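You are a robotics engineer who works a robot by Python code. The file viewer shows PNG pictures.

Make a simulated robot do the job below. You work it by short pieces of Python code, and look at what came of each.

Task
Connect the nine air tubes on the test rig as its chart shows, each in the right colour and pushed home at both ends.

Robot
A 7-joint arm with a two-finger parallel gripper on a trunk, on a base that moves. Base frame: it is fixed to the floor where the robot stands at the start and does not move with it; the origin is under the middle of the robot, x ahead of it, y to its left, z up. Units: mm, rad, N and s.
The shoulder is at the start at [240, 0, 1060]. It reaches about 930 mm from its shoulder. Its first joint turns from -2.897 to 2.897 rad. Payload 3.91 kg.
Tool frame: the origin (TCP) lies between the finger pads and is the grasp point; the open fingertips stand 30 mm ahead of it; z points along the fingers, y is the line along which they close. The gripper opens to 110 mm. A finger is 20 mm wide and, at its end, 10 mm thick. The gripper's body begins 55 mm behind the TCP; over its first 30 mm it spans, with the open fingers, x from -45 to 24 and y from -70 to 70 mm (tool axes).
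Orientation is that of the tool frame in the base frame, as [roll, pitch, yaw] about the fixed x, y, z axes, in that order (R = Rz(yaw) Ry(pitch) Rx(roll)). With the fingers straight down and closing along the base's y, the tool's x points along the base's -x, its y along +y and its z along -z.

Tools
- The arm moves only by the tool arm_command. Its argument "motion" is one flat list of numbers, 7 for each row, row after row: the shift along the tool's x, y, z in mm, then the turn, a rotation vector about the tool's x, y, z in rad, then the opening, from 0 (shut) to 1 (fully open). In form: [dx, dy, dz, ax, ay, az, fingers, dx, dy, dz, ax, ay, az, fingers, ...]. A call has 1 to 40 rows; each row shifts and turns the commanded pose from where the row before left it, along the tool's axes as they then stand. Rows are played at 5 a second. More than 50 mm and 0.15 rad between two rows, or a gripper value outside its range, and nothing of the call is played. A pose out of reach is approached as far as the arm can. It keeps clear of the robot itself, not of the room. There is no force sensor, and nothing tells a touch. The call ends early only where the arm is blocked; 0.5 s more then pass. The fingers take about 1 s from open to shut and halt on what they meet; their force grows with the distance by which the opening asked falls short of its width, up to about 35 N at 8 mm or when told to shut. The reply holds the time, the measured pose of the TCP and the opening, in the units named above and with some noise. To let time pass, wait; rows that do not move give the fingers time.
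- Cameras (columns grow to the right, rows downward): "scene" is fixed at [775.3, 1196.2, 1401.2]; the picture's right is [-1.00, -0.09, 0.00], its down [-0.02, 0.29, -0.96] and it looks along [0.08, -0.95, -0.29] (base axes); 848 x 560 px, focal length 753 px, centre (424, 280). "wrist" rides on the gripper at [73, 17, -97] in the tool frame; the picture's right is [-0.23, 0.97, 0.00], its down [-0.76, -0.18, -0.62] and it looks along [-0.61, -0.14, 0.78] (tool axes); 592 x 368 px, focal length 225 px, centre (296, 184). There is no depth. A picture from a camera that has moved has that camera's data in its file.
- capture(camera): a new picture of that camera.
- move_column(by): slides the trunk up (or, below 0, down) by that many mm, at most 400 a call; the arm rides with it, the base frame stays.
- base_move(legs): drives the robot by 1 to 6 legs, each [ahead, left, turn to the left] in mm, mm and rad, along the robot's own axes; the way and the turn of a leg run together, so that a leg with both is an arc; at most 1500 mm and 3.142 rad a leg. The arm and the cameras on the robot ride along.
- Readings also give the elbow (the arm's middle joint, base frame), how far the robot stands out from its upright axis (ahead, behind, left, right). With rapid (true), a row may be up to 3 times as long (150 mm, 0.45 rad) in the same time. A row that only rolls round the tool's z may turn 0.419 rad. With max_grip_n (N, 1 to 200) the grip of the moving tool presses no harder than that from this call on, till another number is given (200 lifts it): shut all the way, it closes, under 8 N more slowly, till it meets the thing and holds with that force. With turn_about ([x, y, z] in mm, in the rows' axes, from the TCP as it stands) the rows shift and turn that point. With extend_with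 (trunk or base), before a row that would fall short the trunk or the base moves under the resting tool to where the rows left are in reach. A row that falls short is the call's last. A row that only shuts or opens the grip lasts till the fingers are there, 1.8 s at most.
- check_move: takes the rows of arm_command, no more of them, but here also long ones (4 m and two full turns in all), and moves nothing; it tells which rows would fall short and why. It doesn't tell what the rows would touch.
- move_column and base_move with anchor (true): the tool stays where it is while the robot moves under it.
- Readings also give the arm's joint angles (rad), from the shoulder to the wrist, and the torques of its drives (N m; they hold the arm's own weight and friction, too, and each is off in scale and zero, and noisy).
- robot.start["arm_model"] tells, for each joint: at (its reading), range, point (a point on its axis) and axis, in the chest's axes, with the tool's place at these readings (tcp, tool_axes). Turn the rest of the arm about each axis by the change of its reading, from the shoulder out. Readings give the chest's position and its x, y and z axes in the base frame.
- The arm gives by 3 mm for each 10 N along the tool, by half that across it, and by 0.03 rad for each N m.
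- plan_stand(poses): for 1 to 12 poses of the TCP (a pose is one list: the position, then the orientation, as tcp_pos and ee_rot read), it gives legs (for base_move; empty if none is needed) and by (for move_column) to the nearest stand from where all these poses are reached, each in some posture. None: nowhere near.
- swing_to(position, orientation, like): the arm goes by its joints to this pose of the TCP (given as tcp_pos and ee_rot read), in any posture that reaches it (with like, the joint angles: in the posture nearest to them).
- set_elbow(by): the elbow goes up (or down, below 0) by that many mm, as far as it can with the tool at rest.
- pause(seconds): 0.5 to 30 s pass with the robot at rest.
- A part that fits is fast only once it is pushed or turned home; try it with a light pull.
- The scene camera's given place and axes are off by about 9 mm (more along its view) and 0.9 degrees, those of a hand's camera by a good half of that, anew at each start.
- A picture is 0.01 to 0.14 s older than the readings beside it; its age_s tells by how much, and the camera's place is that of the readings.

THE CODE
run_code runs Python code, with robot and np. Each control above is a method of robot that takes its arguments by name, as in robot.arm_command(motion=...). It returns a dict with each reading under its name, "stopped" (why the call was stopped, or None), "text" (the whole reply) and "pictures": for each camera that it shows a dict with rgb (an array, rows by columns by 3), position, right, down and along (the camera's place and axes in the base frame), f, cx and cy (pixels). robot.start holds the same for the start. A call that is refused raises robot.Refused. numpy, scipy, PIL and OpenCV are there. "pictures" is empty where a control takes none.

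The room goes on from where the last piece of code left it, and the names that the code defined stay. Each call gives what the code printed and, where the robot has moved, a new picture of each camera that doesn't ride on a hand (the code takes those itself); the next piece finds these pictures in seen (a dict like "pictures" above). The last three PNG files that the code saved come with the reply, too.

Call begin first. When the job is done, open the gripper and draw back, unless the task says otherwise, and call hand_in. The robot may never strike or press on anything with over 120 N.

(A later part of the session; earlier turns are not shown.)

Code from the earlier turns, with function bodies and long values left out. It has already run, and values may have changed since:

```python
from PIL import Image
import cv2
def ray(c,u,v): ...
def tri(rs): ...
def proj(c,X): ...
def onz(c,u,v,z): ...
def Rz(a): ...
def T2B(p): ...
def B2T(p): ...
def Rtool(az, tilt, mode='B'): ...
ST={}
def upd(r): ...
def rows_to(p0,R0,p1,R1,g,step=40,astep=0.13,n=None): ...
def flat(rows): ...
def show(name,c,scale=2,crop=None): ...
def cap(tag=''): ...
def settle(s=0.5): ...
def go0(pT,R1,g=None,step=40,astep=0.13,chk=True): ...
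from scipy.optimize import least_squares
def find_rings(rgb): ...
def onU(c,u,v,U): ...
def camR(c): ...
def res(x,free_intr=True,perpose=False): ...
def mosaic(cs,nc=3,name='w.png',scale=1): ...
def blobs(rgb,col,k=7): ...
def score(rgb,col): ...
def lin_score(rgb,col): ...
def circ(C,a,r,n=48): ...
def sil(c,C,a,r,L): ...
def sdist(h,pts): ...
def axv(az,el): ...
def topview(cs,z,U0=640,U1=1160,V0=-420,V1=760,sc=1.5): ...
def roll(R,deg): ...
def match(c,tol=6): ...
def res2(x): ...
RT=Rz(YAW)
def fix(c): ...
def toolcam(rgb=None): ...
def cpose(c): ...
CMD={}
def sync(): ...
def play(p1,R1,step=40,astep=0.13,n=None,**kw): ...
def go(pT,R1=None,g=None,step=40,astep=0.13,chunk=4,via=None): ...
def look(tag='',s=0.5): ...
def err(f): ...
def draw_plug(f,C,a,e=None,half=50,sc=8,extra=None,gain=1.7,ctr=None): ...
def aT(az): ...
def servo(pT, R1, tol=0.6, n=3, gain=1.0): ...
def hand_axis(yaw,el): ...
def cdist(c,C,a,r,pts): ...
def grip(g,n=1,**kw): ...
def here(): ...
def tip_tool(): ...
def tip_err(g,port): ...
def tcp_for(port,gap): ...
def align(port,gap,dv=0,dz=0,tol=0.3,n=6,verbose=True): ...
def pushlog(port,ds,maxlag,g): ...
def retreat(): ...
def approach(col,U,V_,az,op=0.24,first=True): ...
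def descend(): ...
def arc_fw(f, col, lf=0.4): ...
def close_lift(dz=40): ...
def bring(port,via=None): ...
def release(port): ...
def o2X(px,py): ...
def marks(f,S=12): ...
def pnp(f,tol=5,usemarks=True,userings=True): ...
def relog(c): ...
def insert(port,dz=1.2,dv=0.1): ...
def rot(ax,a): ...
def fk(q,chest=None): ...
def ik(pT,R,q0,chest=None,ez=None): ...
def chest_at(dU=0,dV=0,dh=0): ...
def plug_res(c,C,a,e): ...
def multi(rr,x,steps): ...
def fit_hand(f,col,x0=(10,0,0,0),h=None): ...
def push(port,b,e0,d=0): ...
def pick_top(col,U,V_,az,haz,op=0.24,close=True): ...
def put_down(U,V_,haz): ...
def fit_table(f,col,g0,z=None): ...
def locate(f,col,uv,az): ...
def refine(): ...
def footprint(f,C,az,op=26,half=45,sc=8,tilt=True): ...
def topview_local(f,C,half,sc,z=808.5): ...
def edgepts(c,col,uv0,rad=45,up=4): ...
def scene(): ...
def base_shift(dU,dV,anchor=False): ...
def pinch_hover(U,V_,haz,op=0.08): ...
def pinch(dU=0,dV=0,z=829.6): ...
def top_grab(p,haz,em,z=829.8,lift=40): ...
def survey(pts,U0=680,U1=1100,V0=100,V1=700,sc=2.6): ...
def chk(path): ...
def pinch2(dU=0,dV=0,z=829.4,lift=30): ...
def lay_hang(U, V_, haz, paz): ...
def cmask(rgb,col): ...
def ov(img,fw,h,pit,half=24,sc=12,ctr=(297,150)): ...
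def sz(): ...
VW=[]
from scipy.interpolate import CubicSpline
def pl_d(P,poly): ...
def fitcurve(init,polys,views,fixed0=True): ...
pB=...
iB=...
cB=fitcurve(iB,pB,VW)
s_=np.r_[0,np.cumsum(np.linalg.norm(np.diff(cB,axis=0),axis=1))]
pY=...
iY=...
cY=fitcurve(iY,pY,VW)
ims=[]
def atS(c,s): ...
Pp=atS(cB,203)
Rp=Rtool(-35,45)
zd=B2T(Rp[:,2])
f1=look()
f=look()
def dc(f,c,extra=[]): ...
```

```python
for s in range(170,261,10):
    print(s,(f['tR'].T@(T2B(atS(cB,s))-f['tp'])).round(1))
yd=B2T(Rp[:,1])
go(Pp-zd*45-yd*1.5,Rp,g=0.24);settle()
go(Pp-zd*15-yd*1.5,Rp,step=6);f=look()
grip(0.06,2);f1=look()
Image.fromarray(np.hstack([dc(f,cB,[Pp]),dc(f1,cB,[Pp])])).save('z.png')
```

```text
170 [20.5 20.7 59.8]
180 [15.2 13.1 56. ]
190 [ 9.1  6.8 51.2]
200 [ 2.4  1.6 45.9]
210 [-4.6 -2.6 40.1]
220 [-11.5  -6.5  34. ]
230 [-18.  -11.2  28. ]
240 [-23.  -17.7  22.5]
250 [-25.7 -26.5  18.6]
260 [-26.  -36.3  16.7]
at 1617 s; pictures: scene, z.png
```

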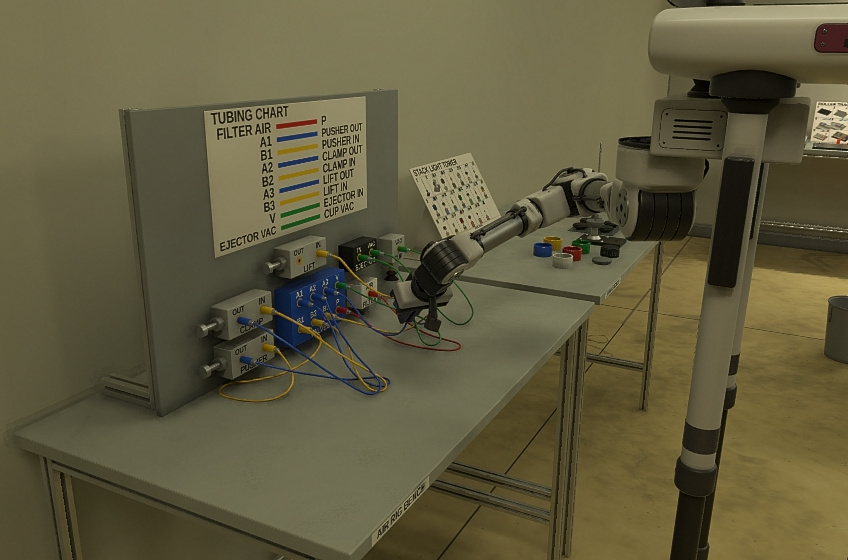

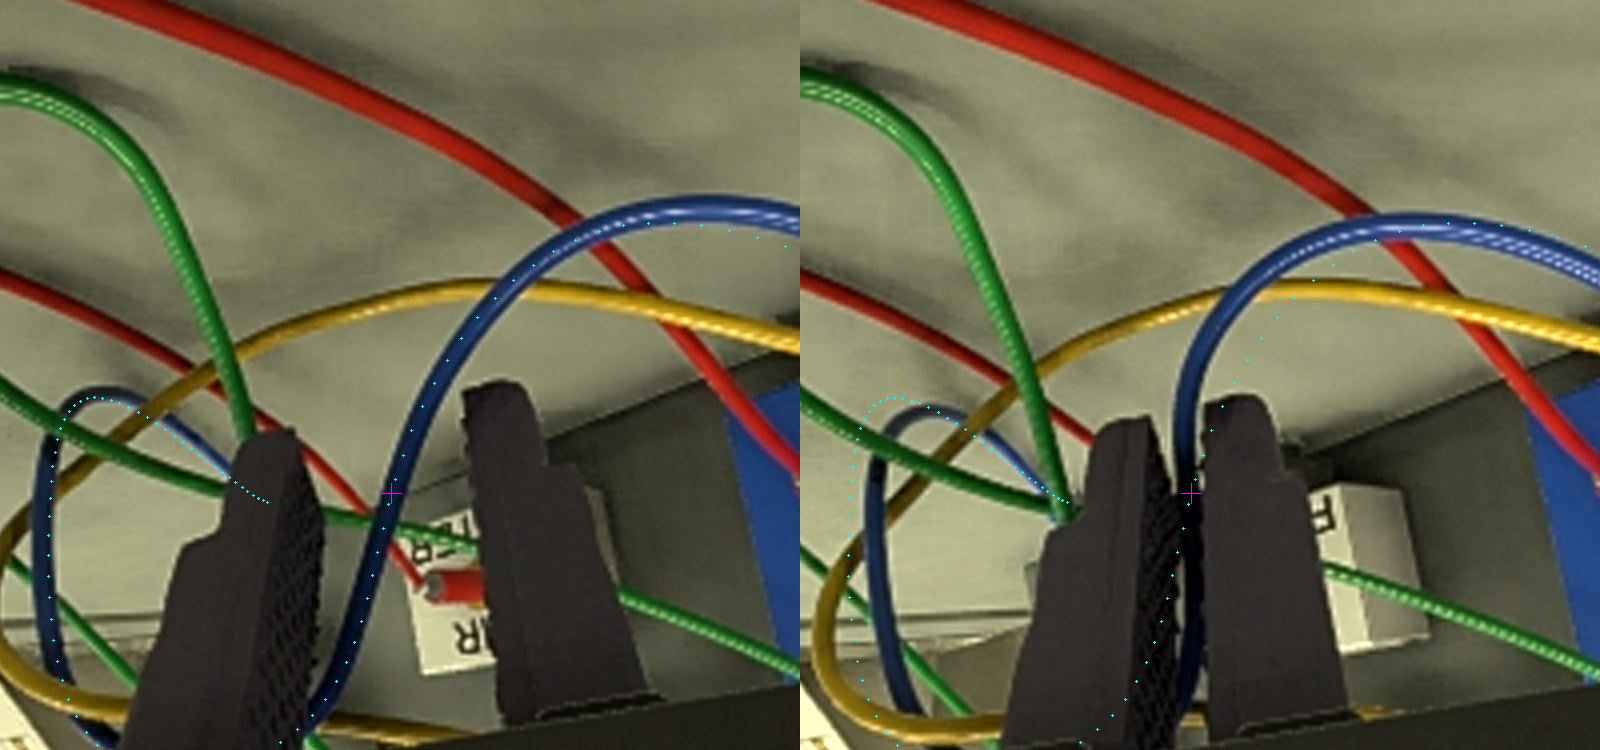

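```python
grip(0.0,2);settle();print(ST['r']['opening'],here())
def sz2(): return cv2.resize(scene()['rgb'][235:375,290:490],None,fx=4,fy=4,interpolation=cv2.INTER_CUBIC)
ims=[]
for p in ([925,135,905],[915,170,935],[915,205,965],[925,235,990]):
    go(p,Rp,step=8);f=look();print(p,err(f)[0],ST['r']['opening']);ims.append(sz2())
    if np.linalg.norm(err(f)[0])>4: break
while len(ims)<4: ims.append(ims[0]*0)
Image.fromarray(np.vstack([np.hstack(ims[:2]),np.hstack(ims[2:])])).save('a.png');show('w.png',f)
```

```text
3.1 [942.27691631 104.97261783 871.90049577]
[925, 135, 905] [ 1.44 -1.72  1.41] 3.1
[915, 170, 935] [ 1.52 -0.62  0.35] 3.1
[915, 205, 965] [-0.19 -1.39  0.55] 3.1
[925, 235, 990] [ 0.78 -1.76  0.28] 3.1
at 1629 s; pictures: scene, a.png, w.png
```

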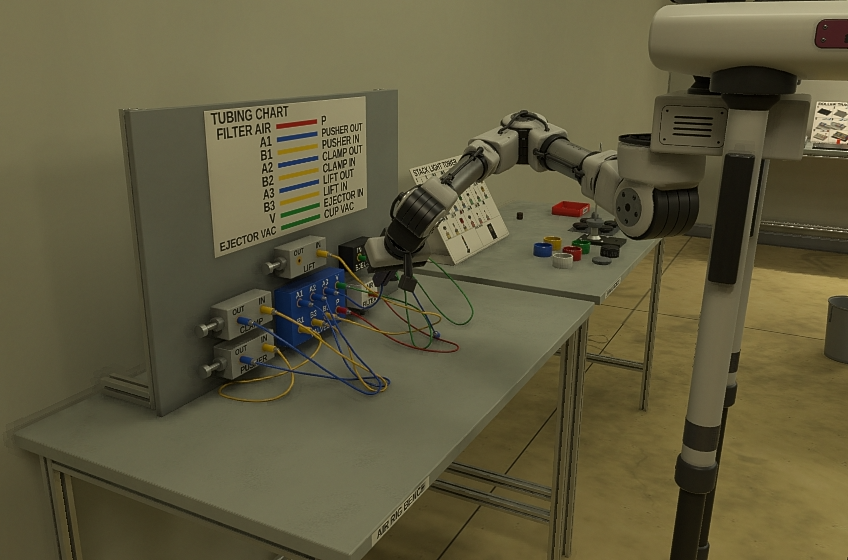

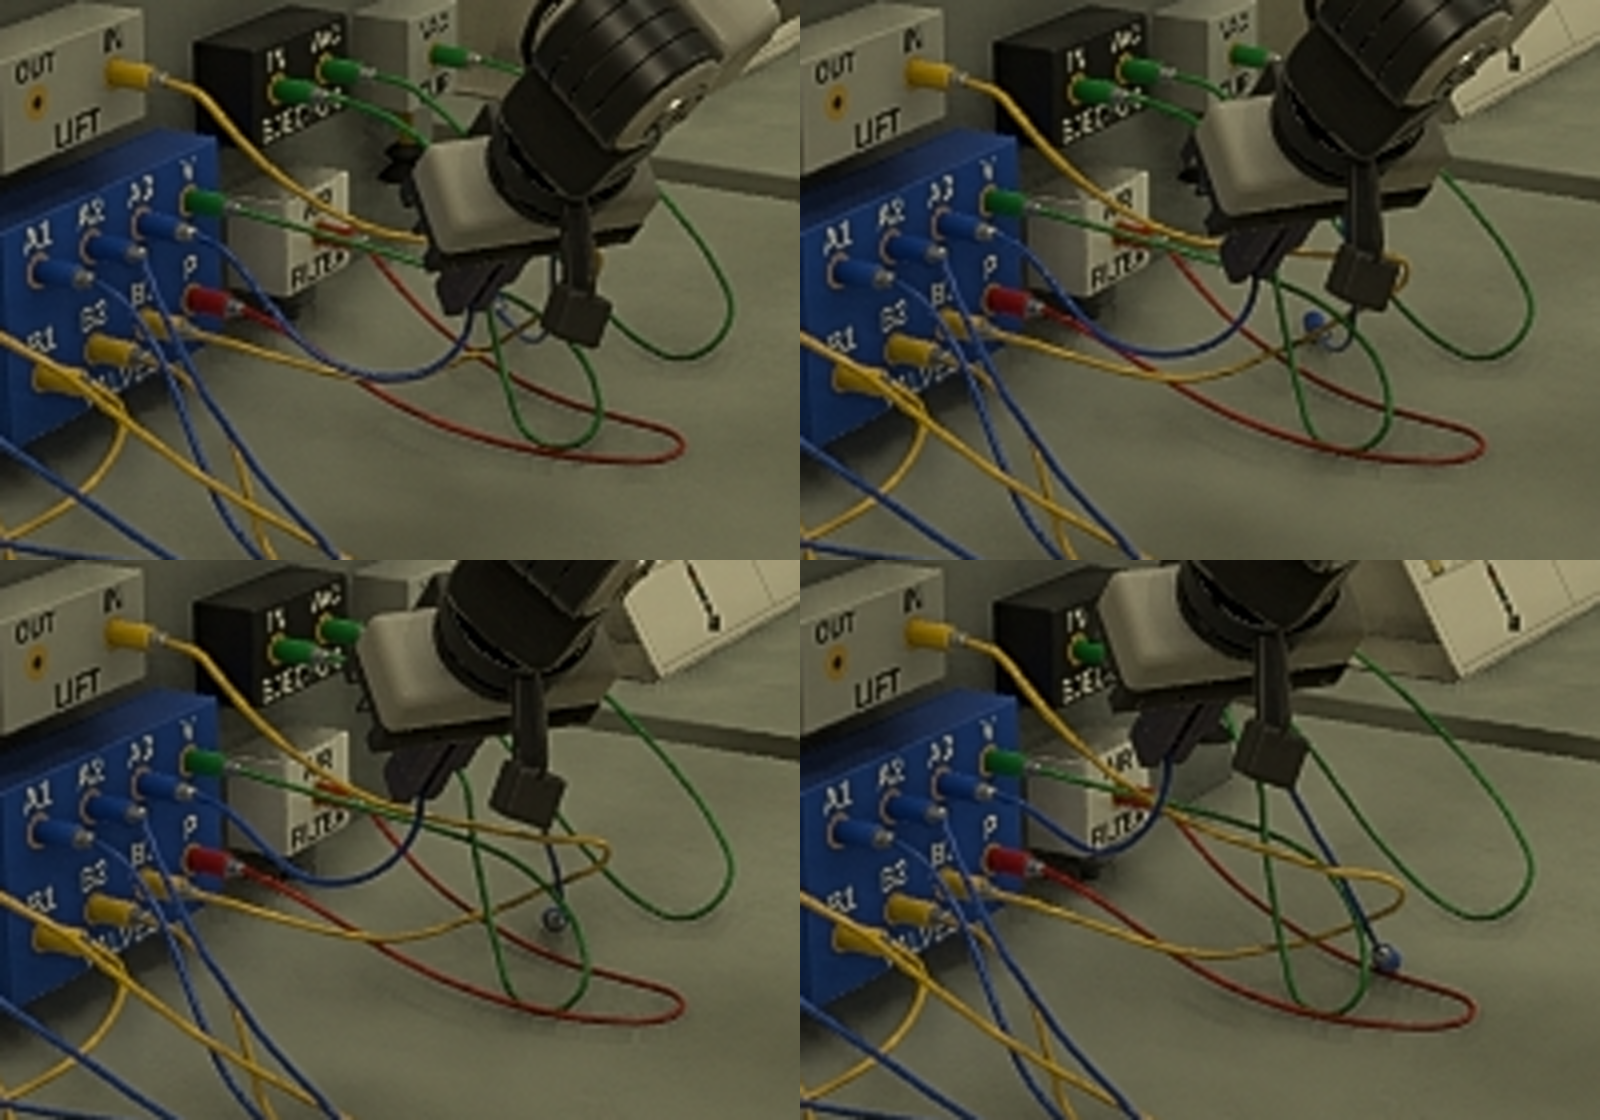

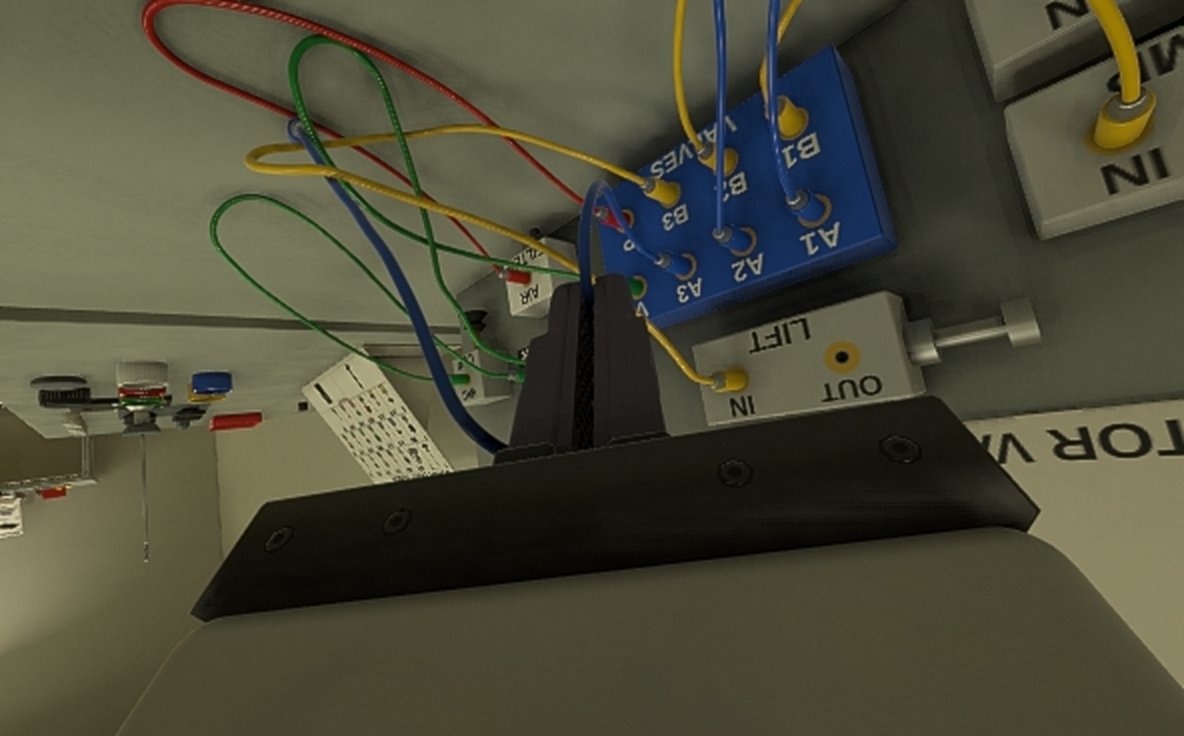

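```python
def sz3(): return cv2.resize(scene()['rgb'][205:375,280:490],None,fx=3.7,fy=3.7,interpolation=cv2.INTER_CUBIC)
ims=[]
for p,R in (([938,235,1020],Rtool(-35,52)),([955,232,1045],Rtool(-35,60))):
    go(p,R,step=7,astep=0.05);f=look();print(p,err(f)[0],ST['r']['opening'],ST['r']['joint angles']);ims.append(sz3())
Image.fromarray(np.hstack(ims)).save('a.png');show('w.png',f)
```

```text
[938, 235, 1020] [ 0.66 -1.62  1.03] 3.1 [0.654, 1.848, -1.73, 2.227, 0.956, -1.812, 2.178]
[955, 232, 1045] [ 1.98 -0.77 -0.04] 3.1 [0.623, 1.911, -1.763, 2.203, 0.888, -1.845, 2.178]
at 1633 s; pictures: scene, a.png, w.png
```

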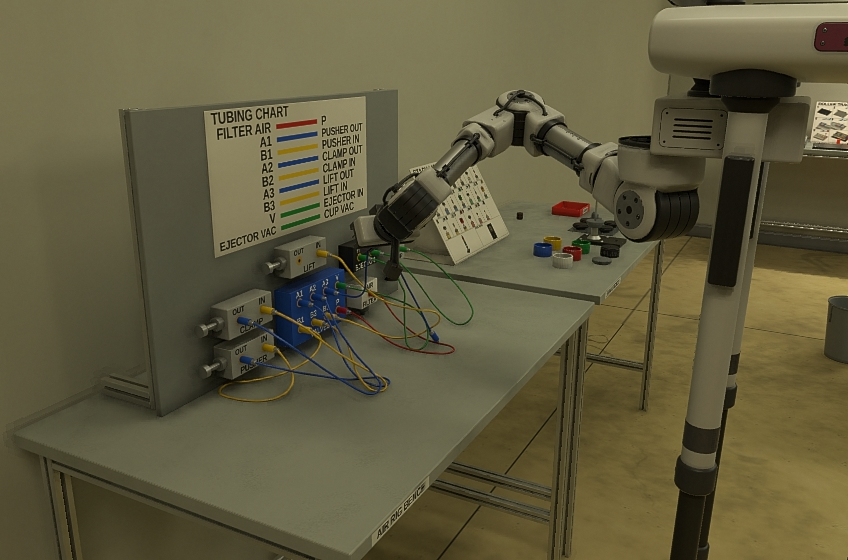

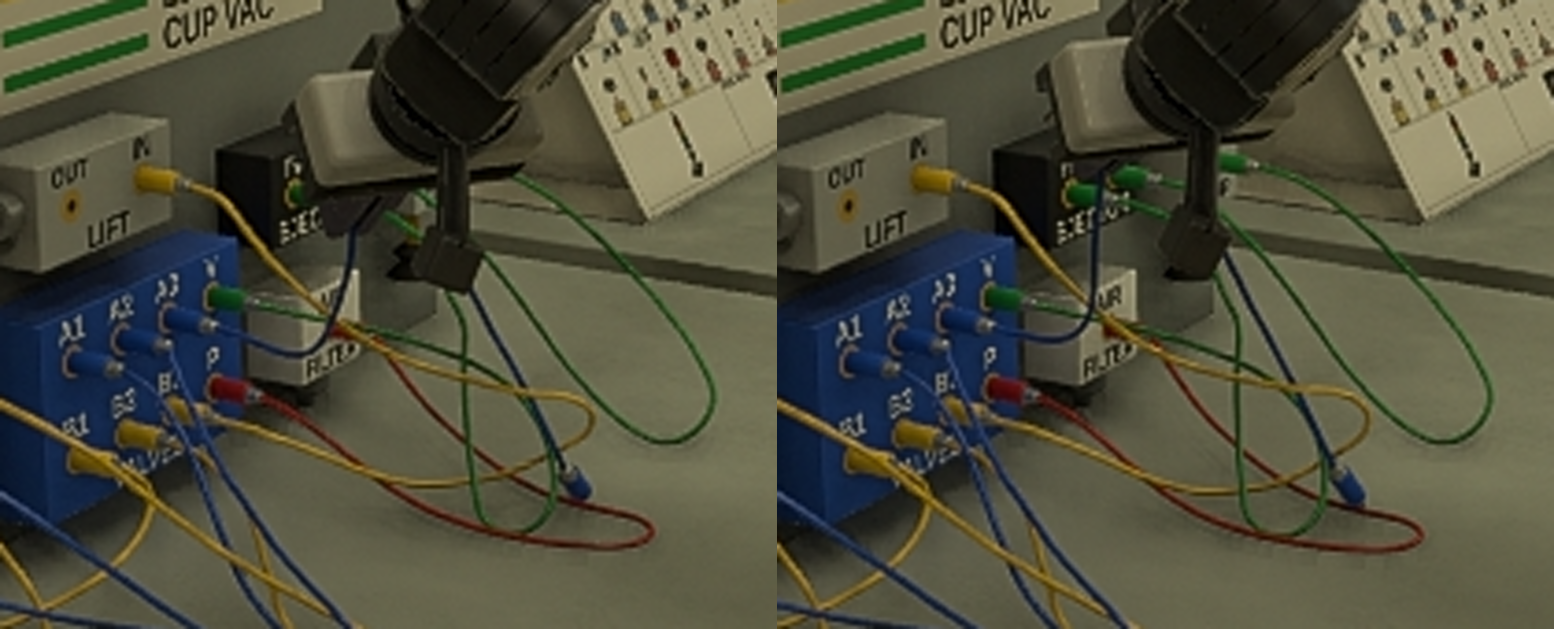

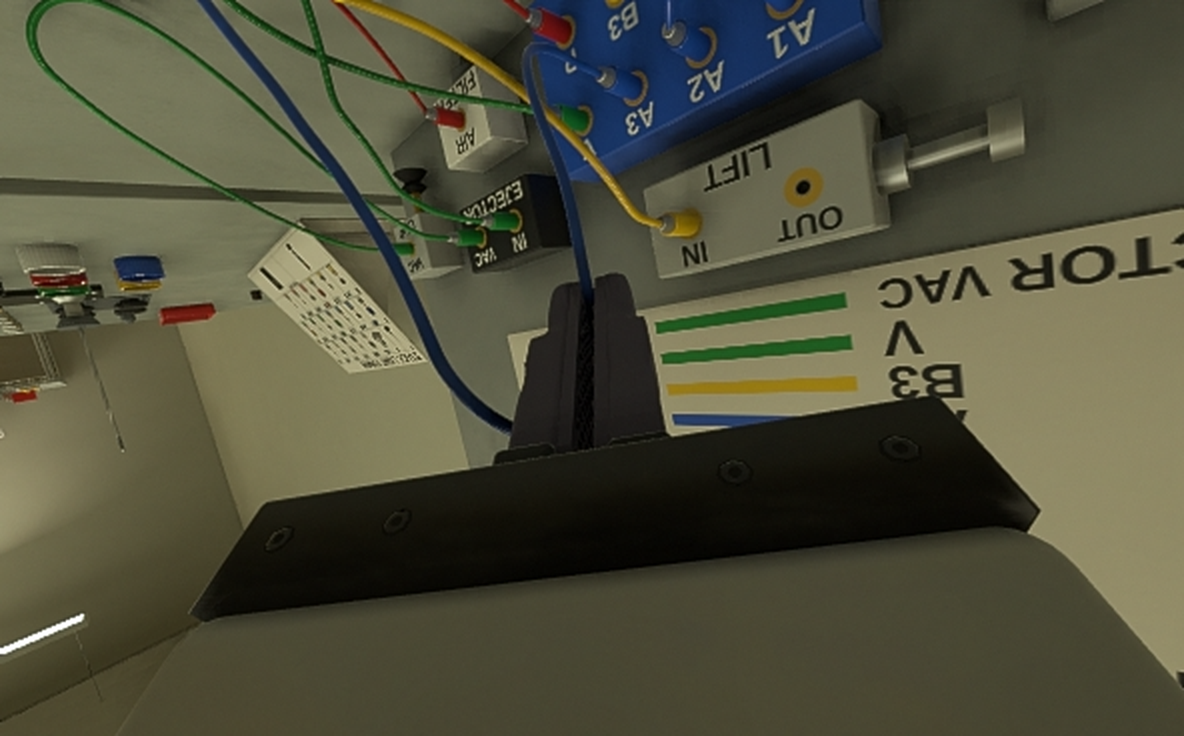

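```python
ims=[]
for p,R in (([935,215,1000],Rtool(-55,45)),([915,190,950],Rtool(-72,35)),([915,175,900],Rtool(-85,25)),([925,170,860],Rtool(-88,20))):
    go(p,R,step=9,astep=0.06);f=look();print(p,err(f)[0],ST['r']['opening'],ST['r']['joint angles']);ims.append(cv2.resize(scene()['rgb'][235:395,290:520],None,fx=3.5,fy=3.5,interpolation=cv2.INTER_CUBIC))
Image.fromarray(np.vstack([np.hstack(ims[:2]),np.hstack(ims[2:])])).save('a.png');show('w.png',f)
```

```text
[935, 215, 1000] [ 1.54 -0.06  1.2 ] 3.1 [0.611, 1.848, -1.754, 2.073, 1.204, -1.869, 2.384]
[915, 190, 950] [ 0.71 -0.82  0.83] 3.1 [0.66, 1.812, -1.82, 2.023, 1.372, -1.773, 2.606]
[915, 175, 900] [ 1.77 -0.06  1.04] 3.1 [0.74, 1.695, -1.826, 1.953, 1.407, -1.684, 2.707]
[925, 170, 860] [-0.39 -0.18  1.39] 3.1 [0.768, 1.609, -1.859, 1.895, 1.361, -1.599, 2.702]
at 1644 s; pictures: scene, a.png, w.png
```

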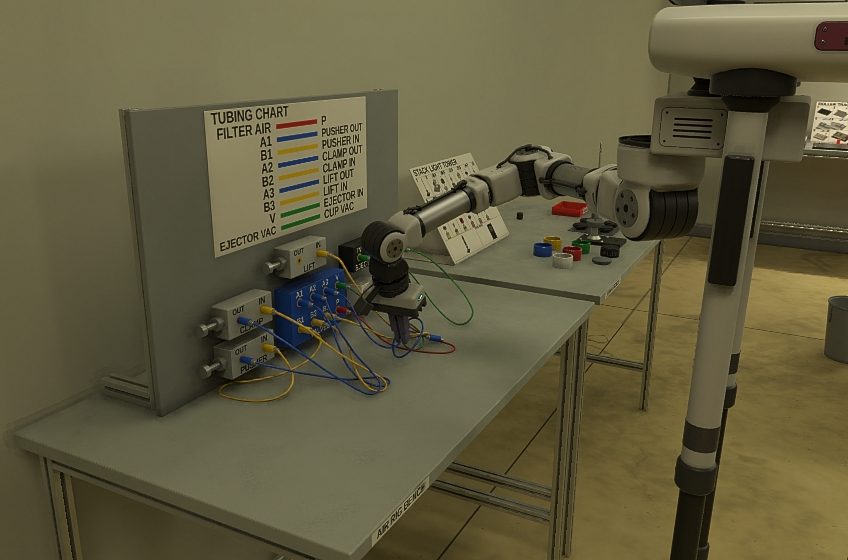

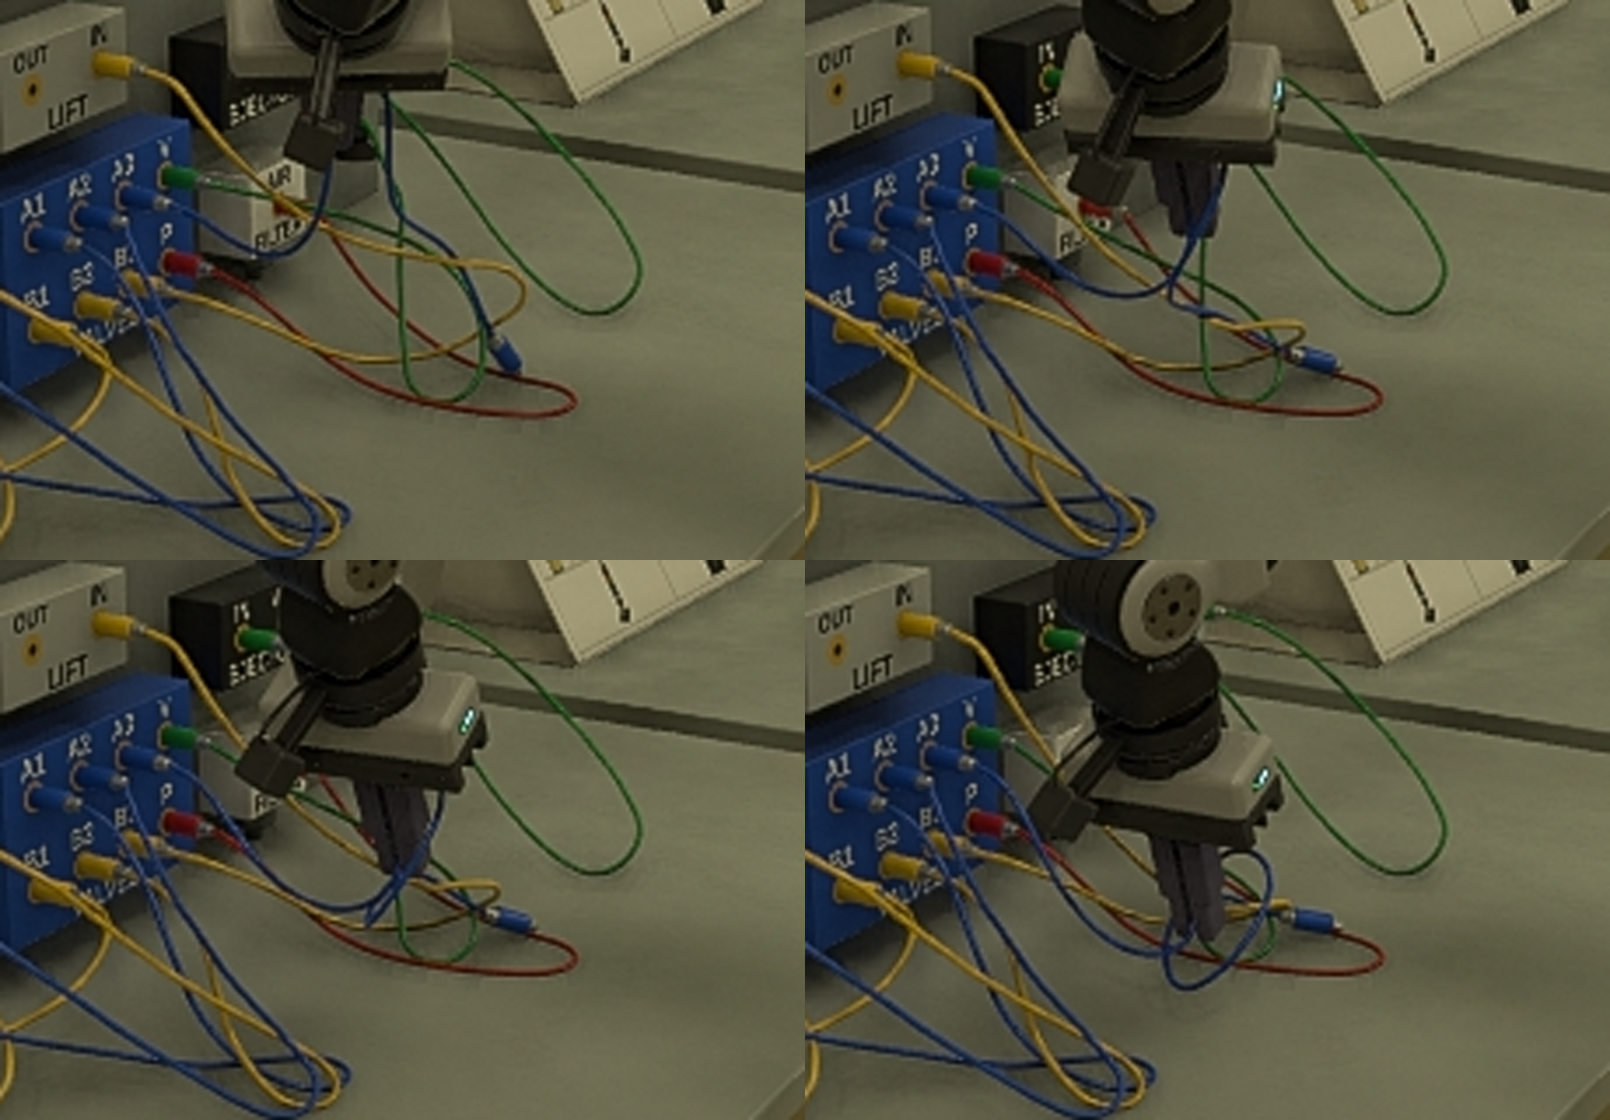

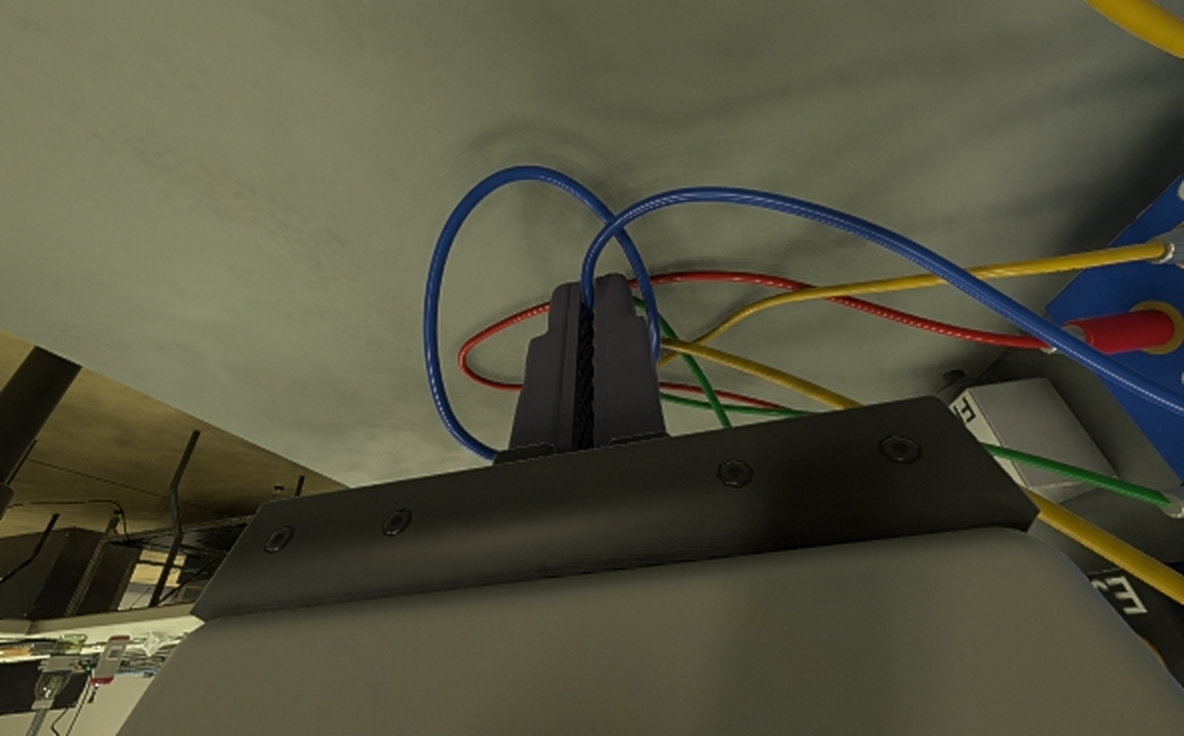

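```python
grip(0.12,3);settle()
zd=B2T(CMD['R'][:,2]);go(here()-zd*70,step=10)
go([880,170,1000],Rtool(-30,10),g=0.3)
VW=[]
for p,az,t in [([900,150,1020],-10,0),([880,30,1020],10,0),([830,80,950],0,25)]:
    go(p,Rtool(az,t),g=1.0);VW.append(look())
for i,v in enumerate(VW): show(f'v{i}.png',v)
```

```text
at 1655 s; pictures: scene, v0.png, v1.png, v2.png
```

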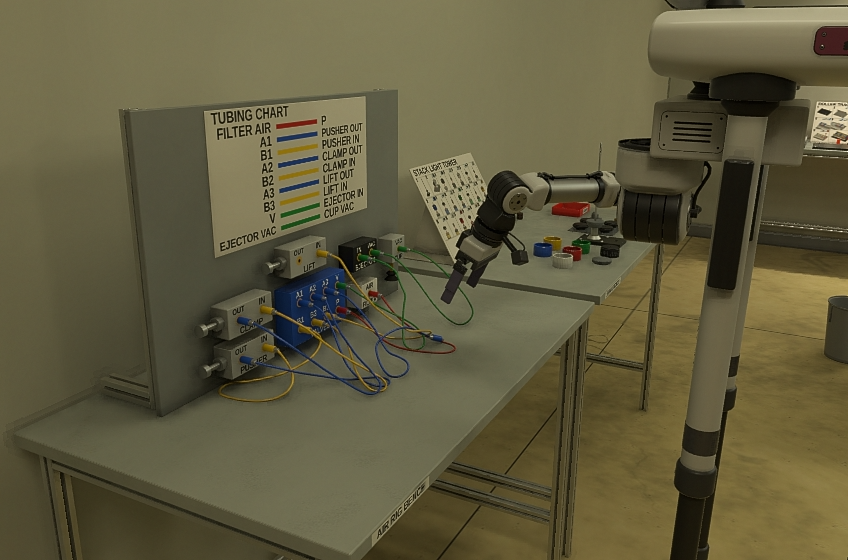

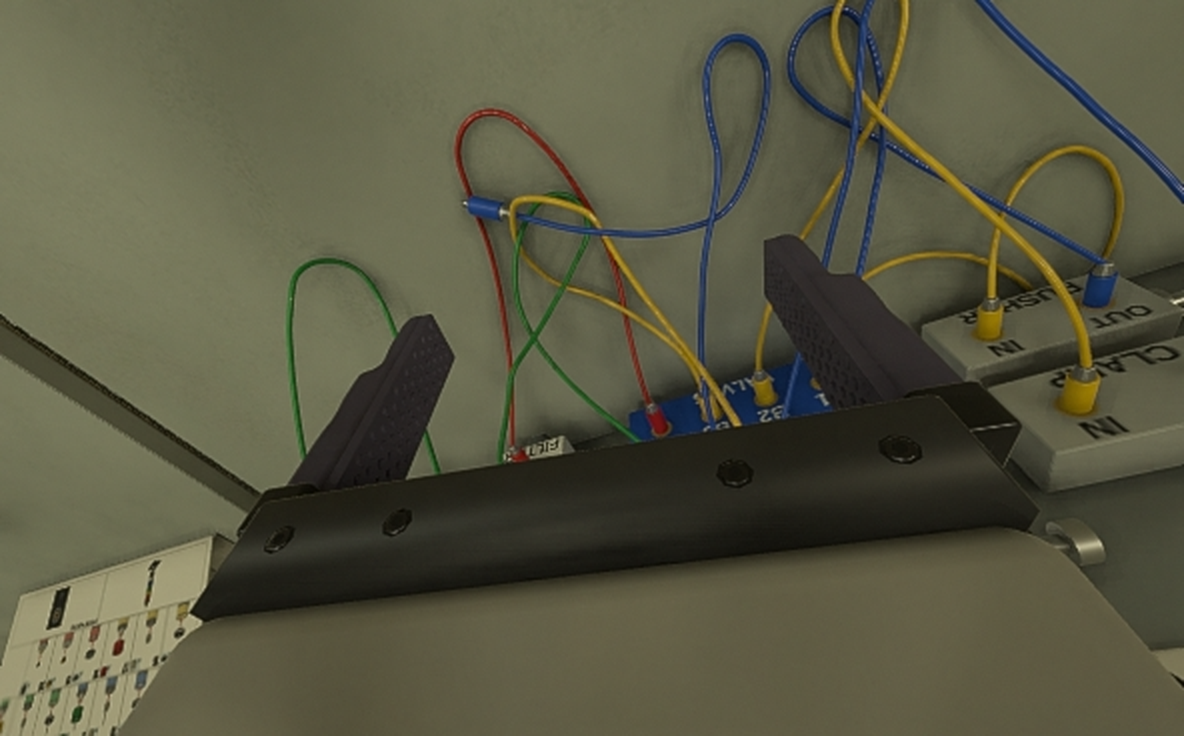

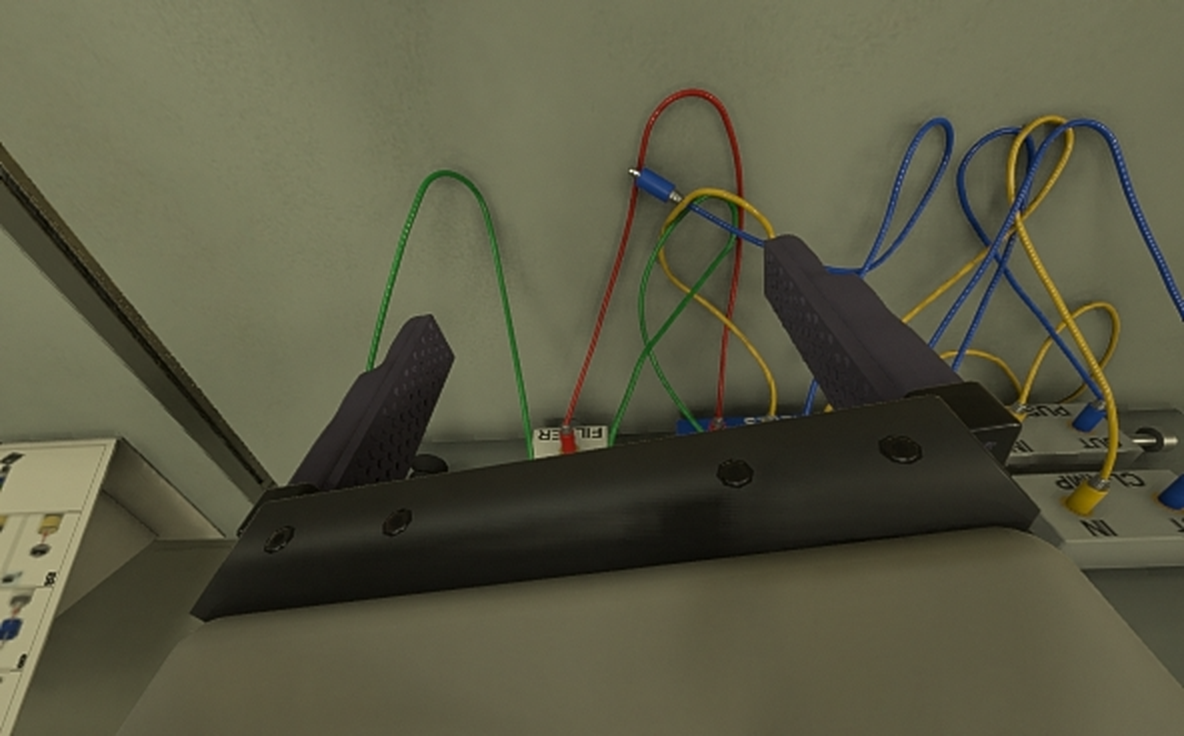

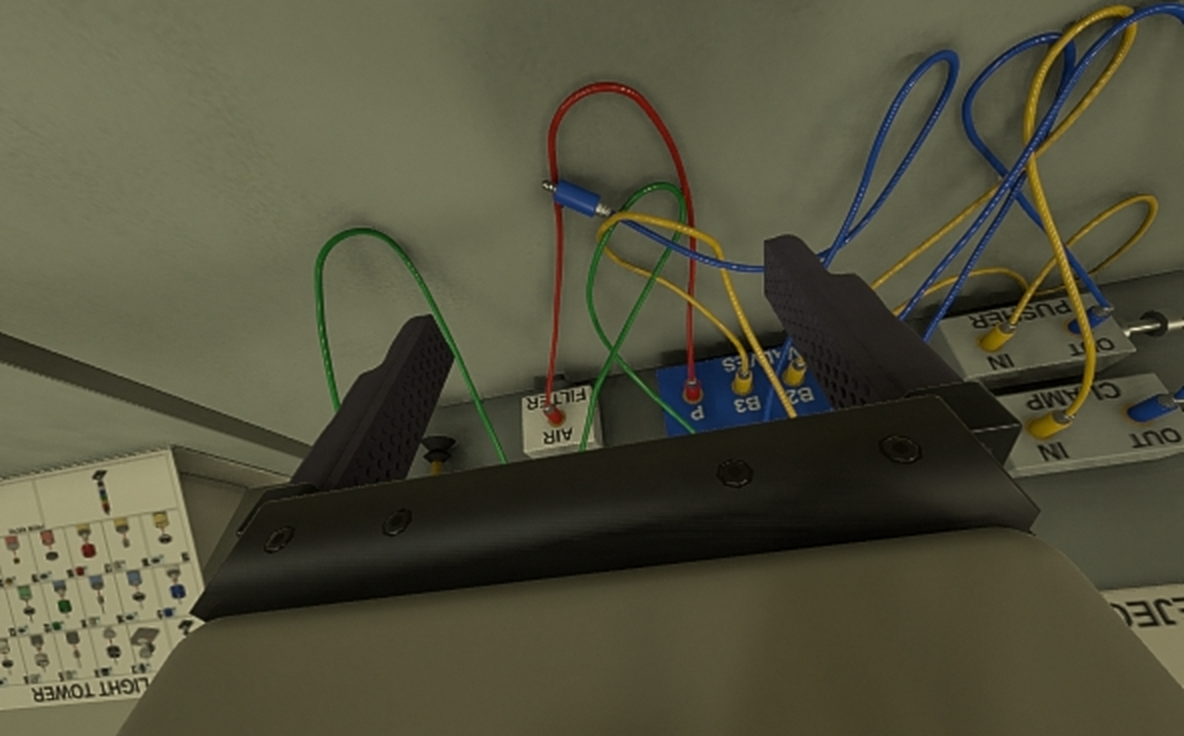

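```python
pB=[[(703,385),(702,320),(704,260),(712,215),(717,170),(710,120),(706,80),(715,50),(738,37),(760,50),(768,85),(762,135),(745,180),(725,210),(695,228),(650,235),(600,232),(560,226),(520,217)],
[(808,410),(813,382),(862,270),(882,228),(900,175),(920,138),(940,120),(951,135),(945,170),(920,210),(895,245),(865,270),(830,270),(762,243),(730,228),(700,211),(682,200)],
[(772,415),(785,345),(825,262),(848,240),(865,190),(885,130),(915,80),(945,52),(956,65),(945,105),(915,160),(880,208),(850,242),(825,258),(762,270),(730,268),(690,256),(650,235),(615,215)]]
def tri(uvs,views):
    r=least_squares(lambda X:np.concatenate([proj(v,T2B(X))-np.array(u)/2 for u,v in zip(uvs,views)]),[900,150,830]);return r.x,np.abs(r.fun).max()
print(tri([(738,37),(940,120),(945,52)],VW),tri([(520,217),(682,200),(615,215)],VW),tri([(487,208),(655,183),(580,198)],VW))
iB=[(1075,165,913),(1035,175,880),(995,188,852),(950,200,838),(905,205,820),(868,215,810),(868,245,810),(905,235,820),(935,205,835),(935,160,850),(920,115,848),(900,75,828)]
cB=fitcurve(iB,pB,VW)
s_=np.r_[0,np.cumsum(np.linalg.norm(np.diff(cB,axis=0),axis=1))]
print(np.c_[s_,cB][::4].round())
ims=[]
for v in VW:
    im=cv2.resize(v['rgb'],None,fx=3,fy=3,interpolation=cv2.INTER_CUBIC)
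    for p in proj(v,cB@RT.T)*3: cv2.circle(im,(int(p[0]),int(p[1])),1,(0,255,255),-1)
    ims.append(np.clip(im[30:630,650:1500]*1.5,0,255).astype(np.uint8))
Image.fromarray(np.hstack([ims[0],ims[2]])).save('z.png')
```

```text
(array([872.43948015, 250.96863728, 807.64309255]), np.float64(1.7128131409108391)) (array([908.24591229,  88.10830147, 821.86236991]), np.float64(1.224656451755223)) (array([895.93140103,  70.21014042, 816.46393633]), np.float64(0.9451752115961654))
rms 0.6590548496866524
[[   0. 1075.  165.  913.]
 [  19. 1056.  166.  914.]
 [  37. 1039.  167.  908.]
 [  57. 1023.  171.  897.]
 [  79. 1006.  177.  884.]
 [ 103.  988.  185.  870.]
 [ 129.  968.  196.  858.]
 [ 155.  947.  208.  848.]
 [ 179.  926.  217.  841.]
 [ 199.  907.  220.  836.]
 [ 216.  891.  222.  832.]
 [ 231.  878.  227.  827.]
 [ 246.  869.  238.  820.]
 [ 258.  865.  249.  816.]
 [ 264.  865.  251.  819.]
 [ 273.  869.  246.  826.]
 [ 282.  874.  242.  831.]
 [ 288.  877.  246.  828.]
 [ 301.  880.  255.  820.]
 [ 313.  887.  261.  813.]
 [ 327.  901.  260.  814.]
 [ 347.  918.  252.  821.]
 [ 368.  934.  241.  831.]
 [ 388.  945.  227.  840.]
 [ 407.  951.  211.  849.]
 [ 428.  950.  192.  855.]
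 [ 450.  943.  171.  859.]
 [ 475.  933.  148.  858.]
 [ 502.  922.  125.  851.]
 [ 530.  912.  103.  837.]]
at 1655 s; pictures: z.png
```

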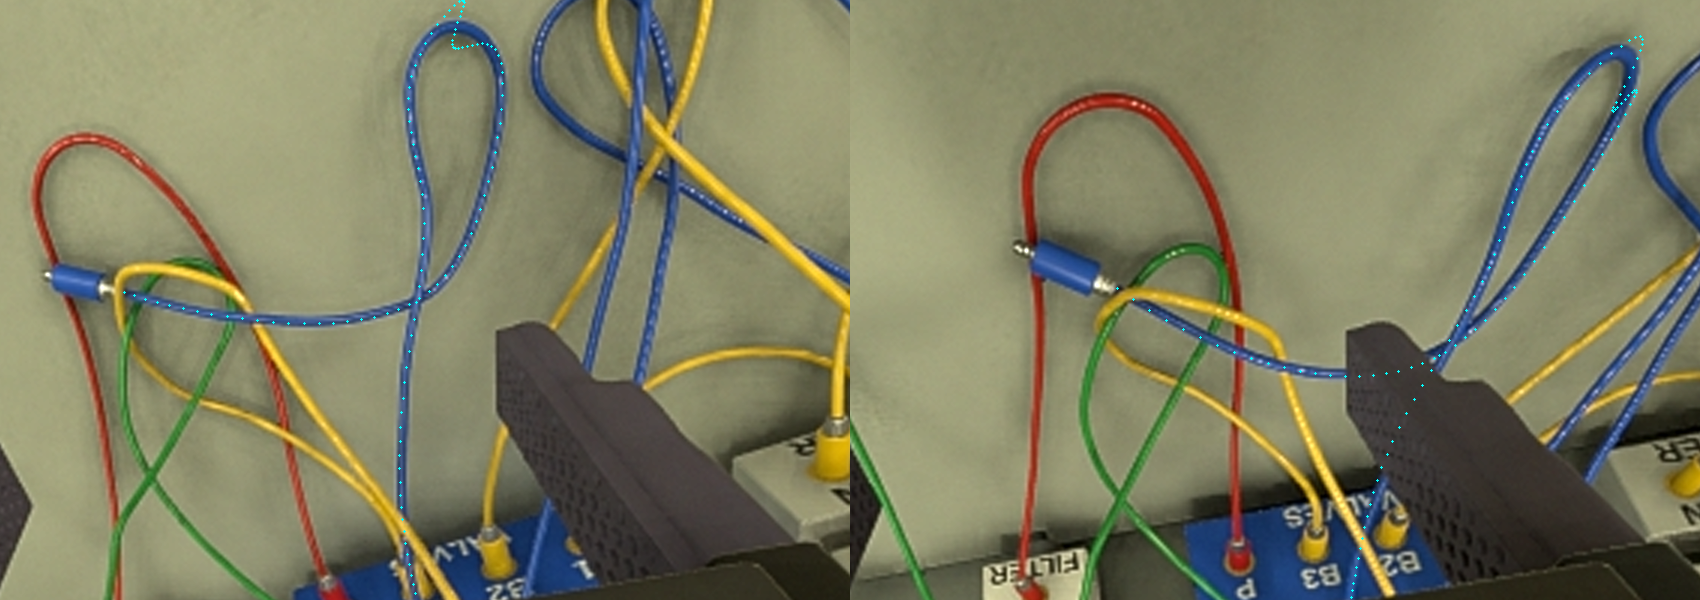

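```python
Pp=atS(cB,458);print(Pp);Rp=Rtool(68,0)
go([880,140,990],Rtool(30,10),g=0.2)
go(Pp+[0,0,90],Rp,step=20);f1=look()
go(Pp+[0,0,50],Rp,step=10);f=look();print(err(f),ST['r']['joint angles'],ST['r']['elbow'])
Image.fromarray(np.hstack([dc(f1,cB,[Pp]),dc(f,cB,[Pp])])).save('z.png')
```

```text
[940.3971972  163.59406795 858.84622689]
(array([-0.36, -1.24,  0.5 ]), array([-0.0002, -0.0045,  0.0018])) [0.958, 1.564, -1.656, 1.887, 1.538, -1.487, -0.237] [598.6, -377.0, 1145.7]
at 1661 s; pictures: scene, z.png
```

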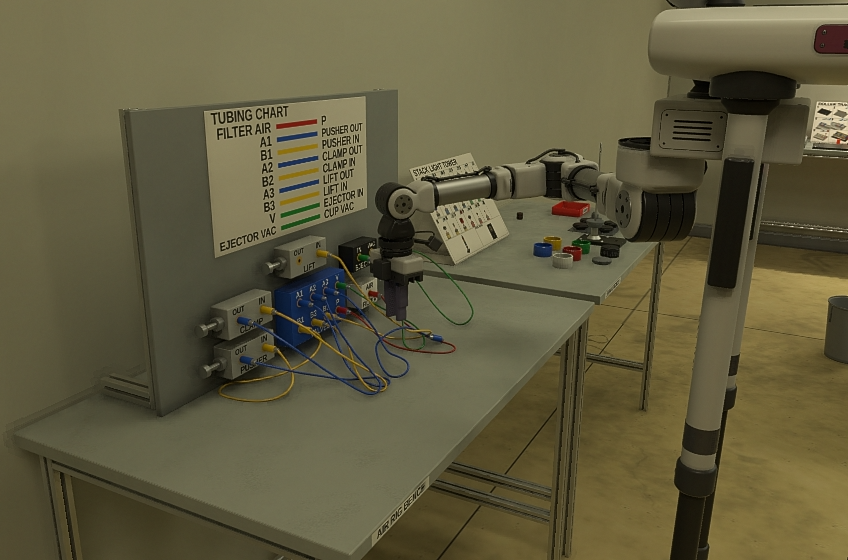

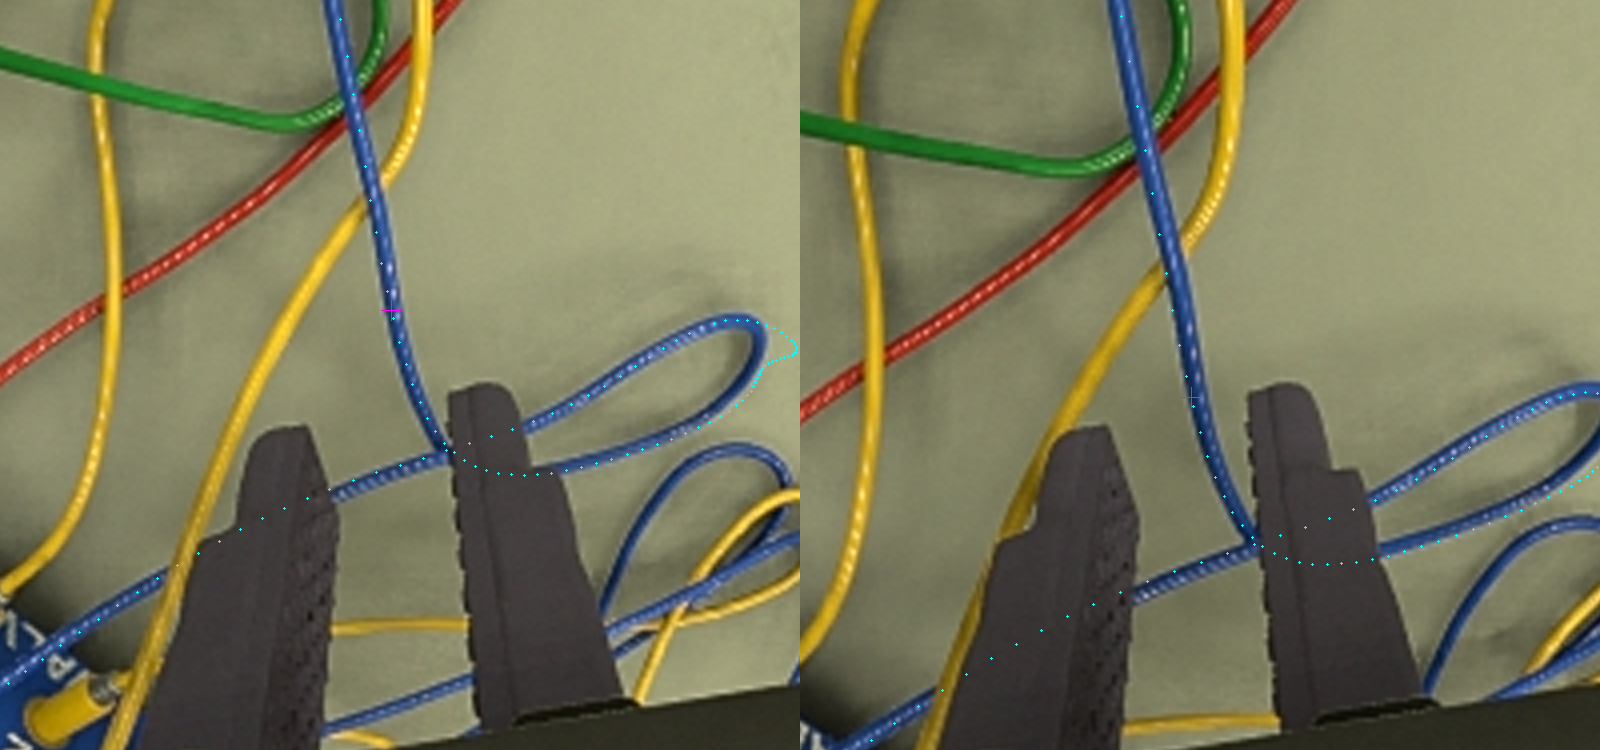

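```python
grip(0.13,2);go(Pp+[-0.5,1,17],Rp,step=6);f=look()
grip(0.05,2);f1=look()
Image.fromarray(np.hstack([dc(f,cB,[Pp]),dc(f1,cB,[Pp])])).save('z.png')
```

```text
at 1666 s; pictures: scene, z.png
```

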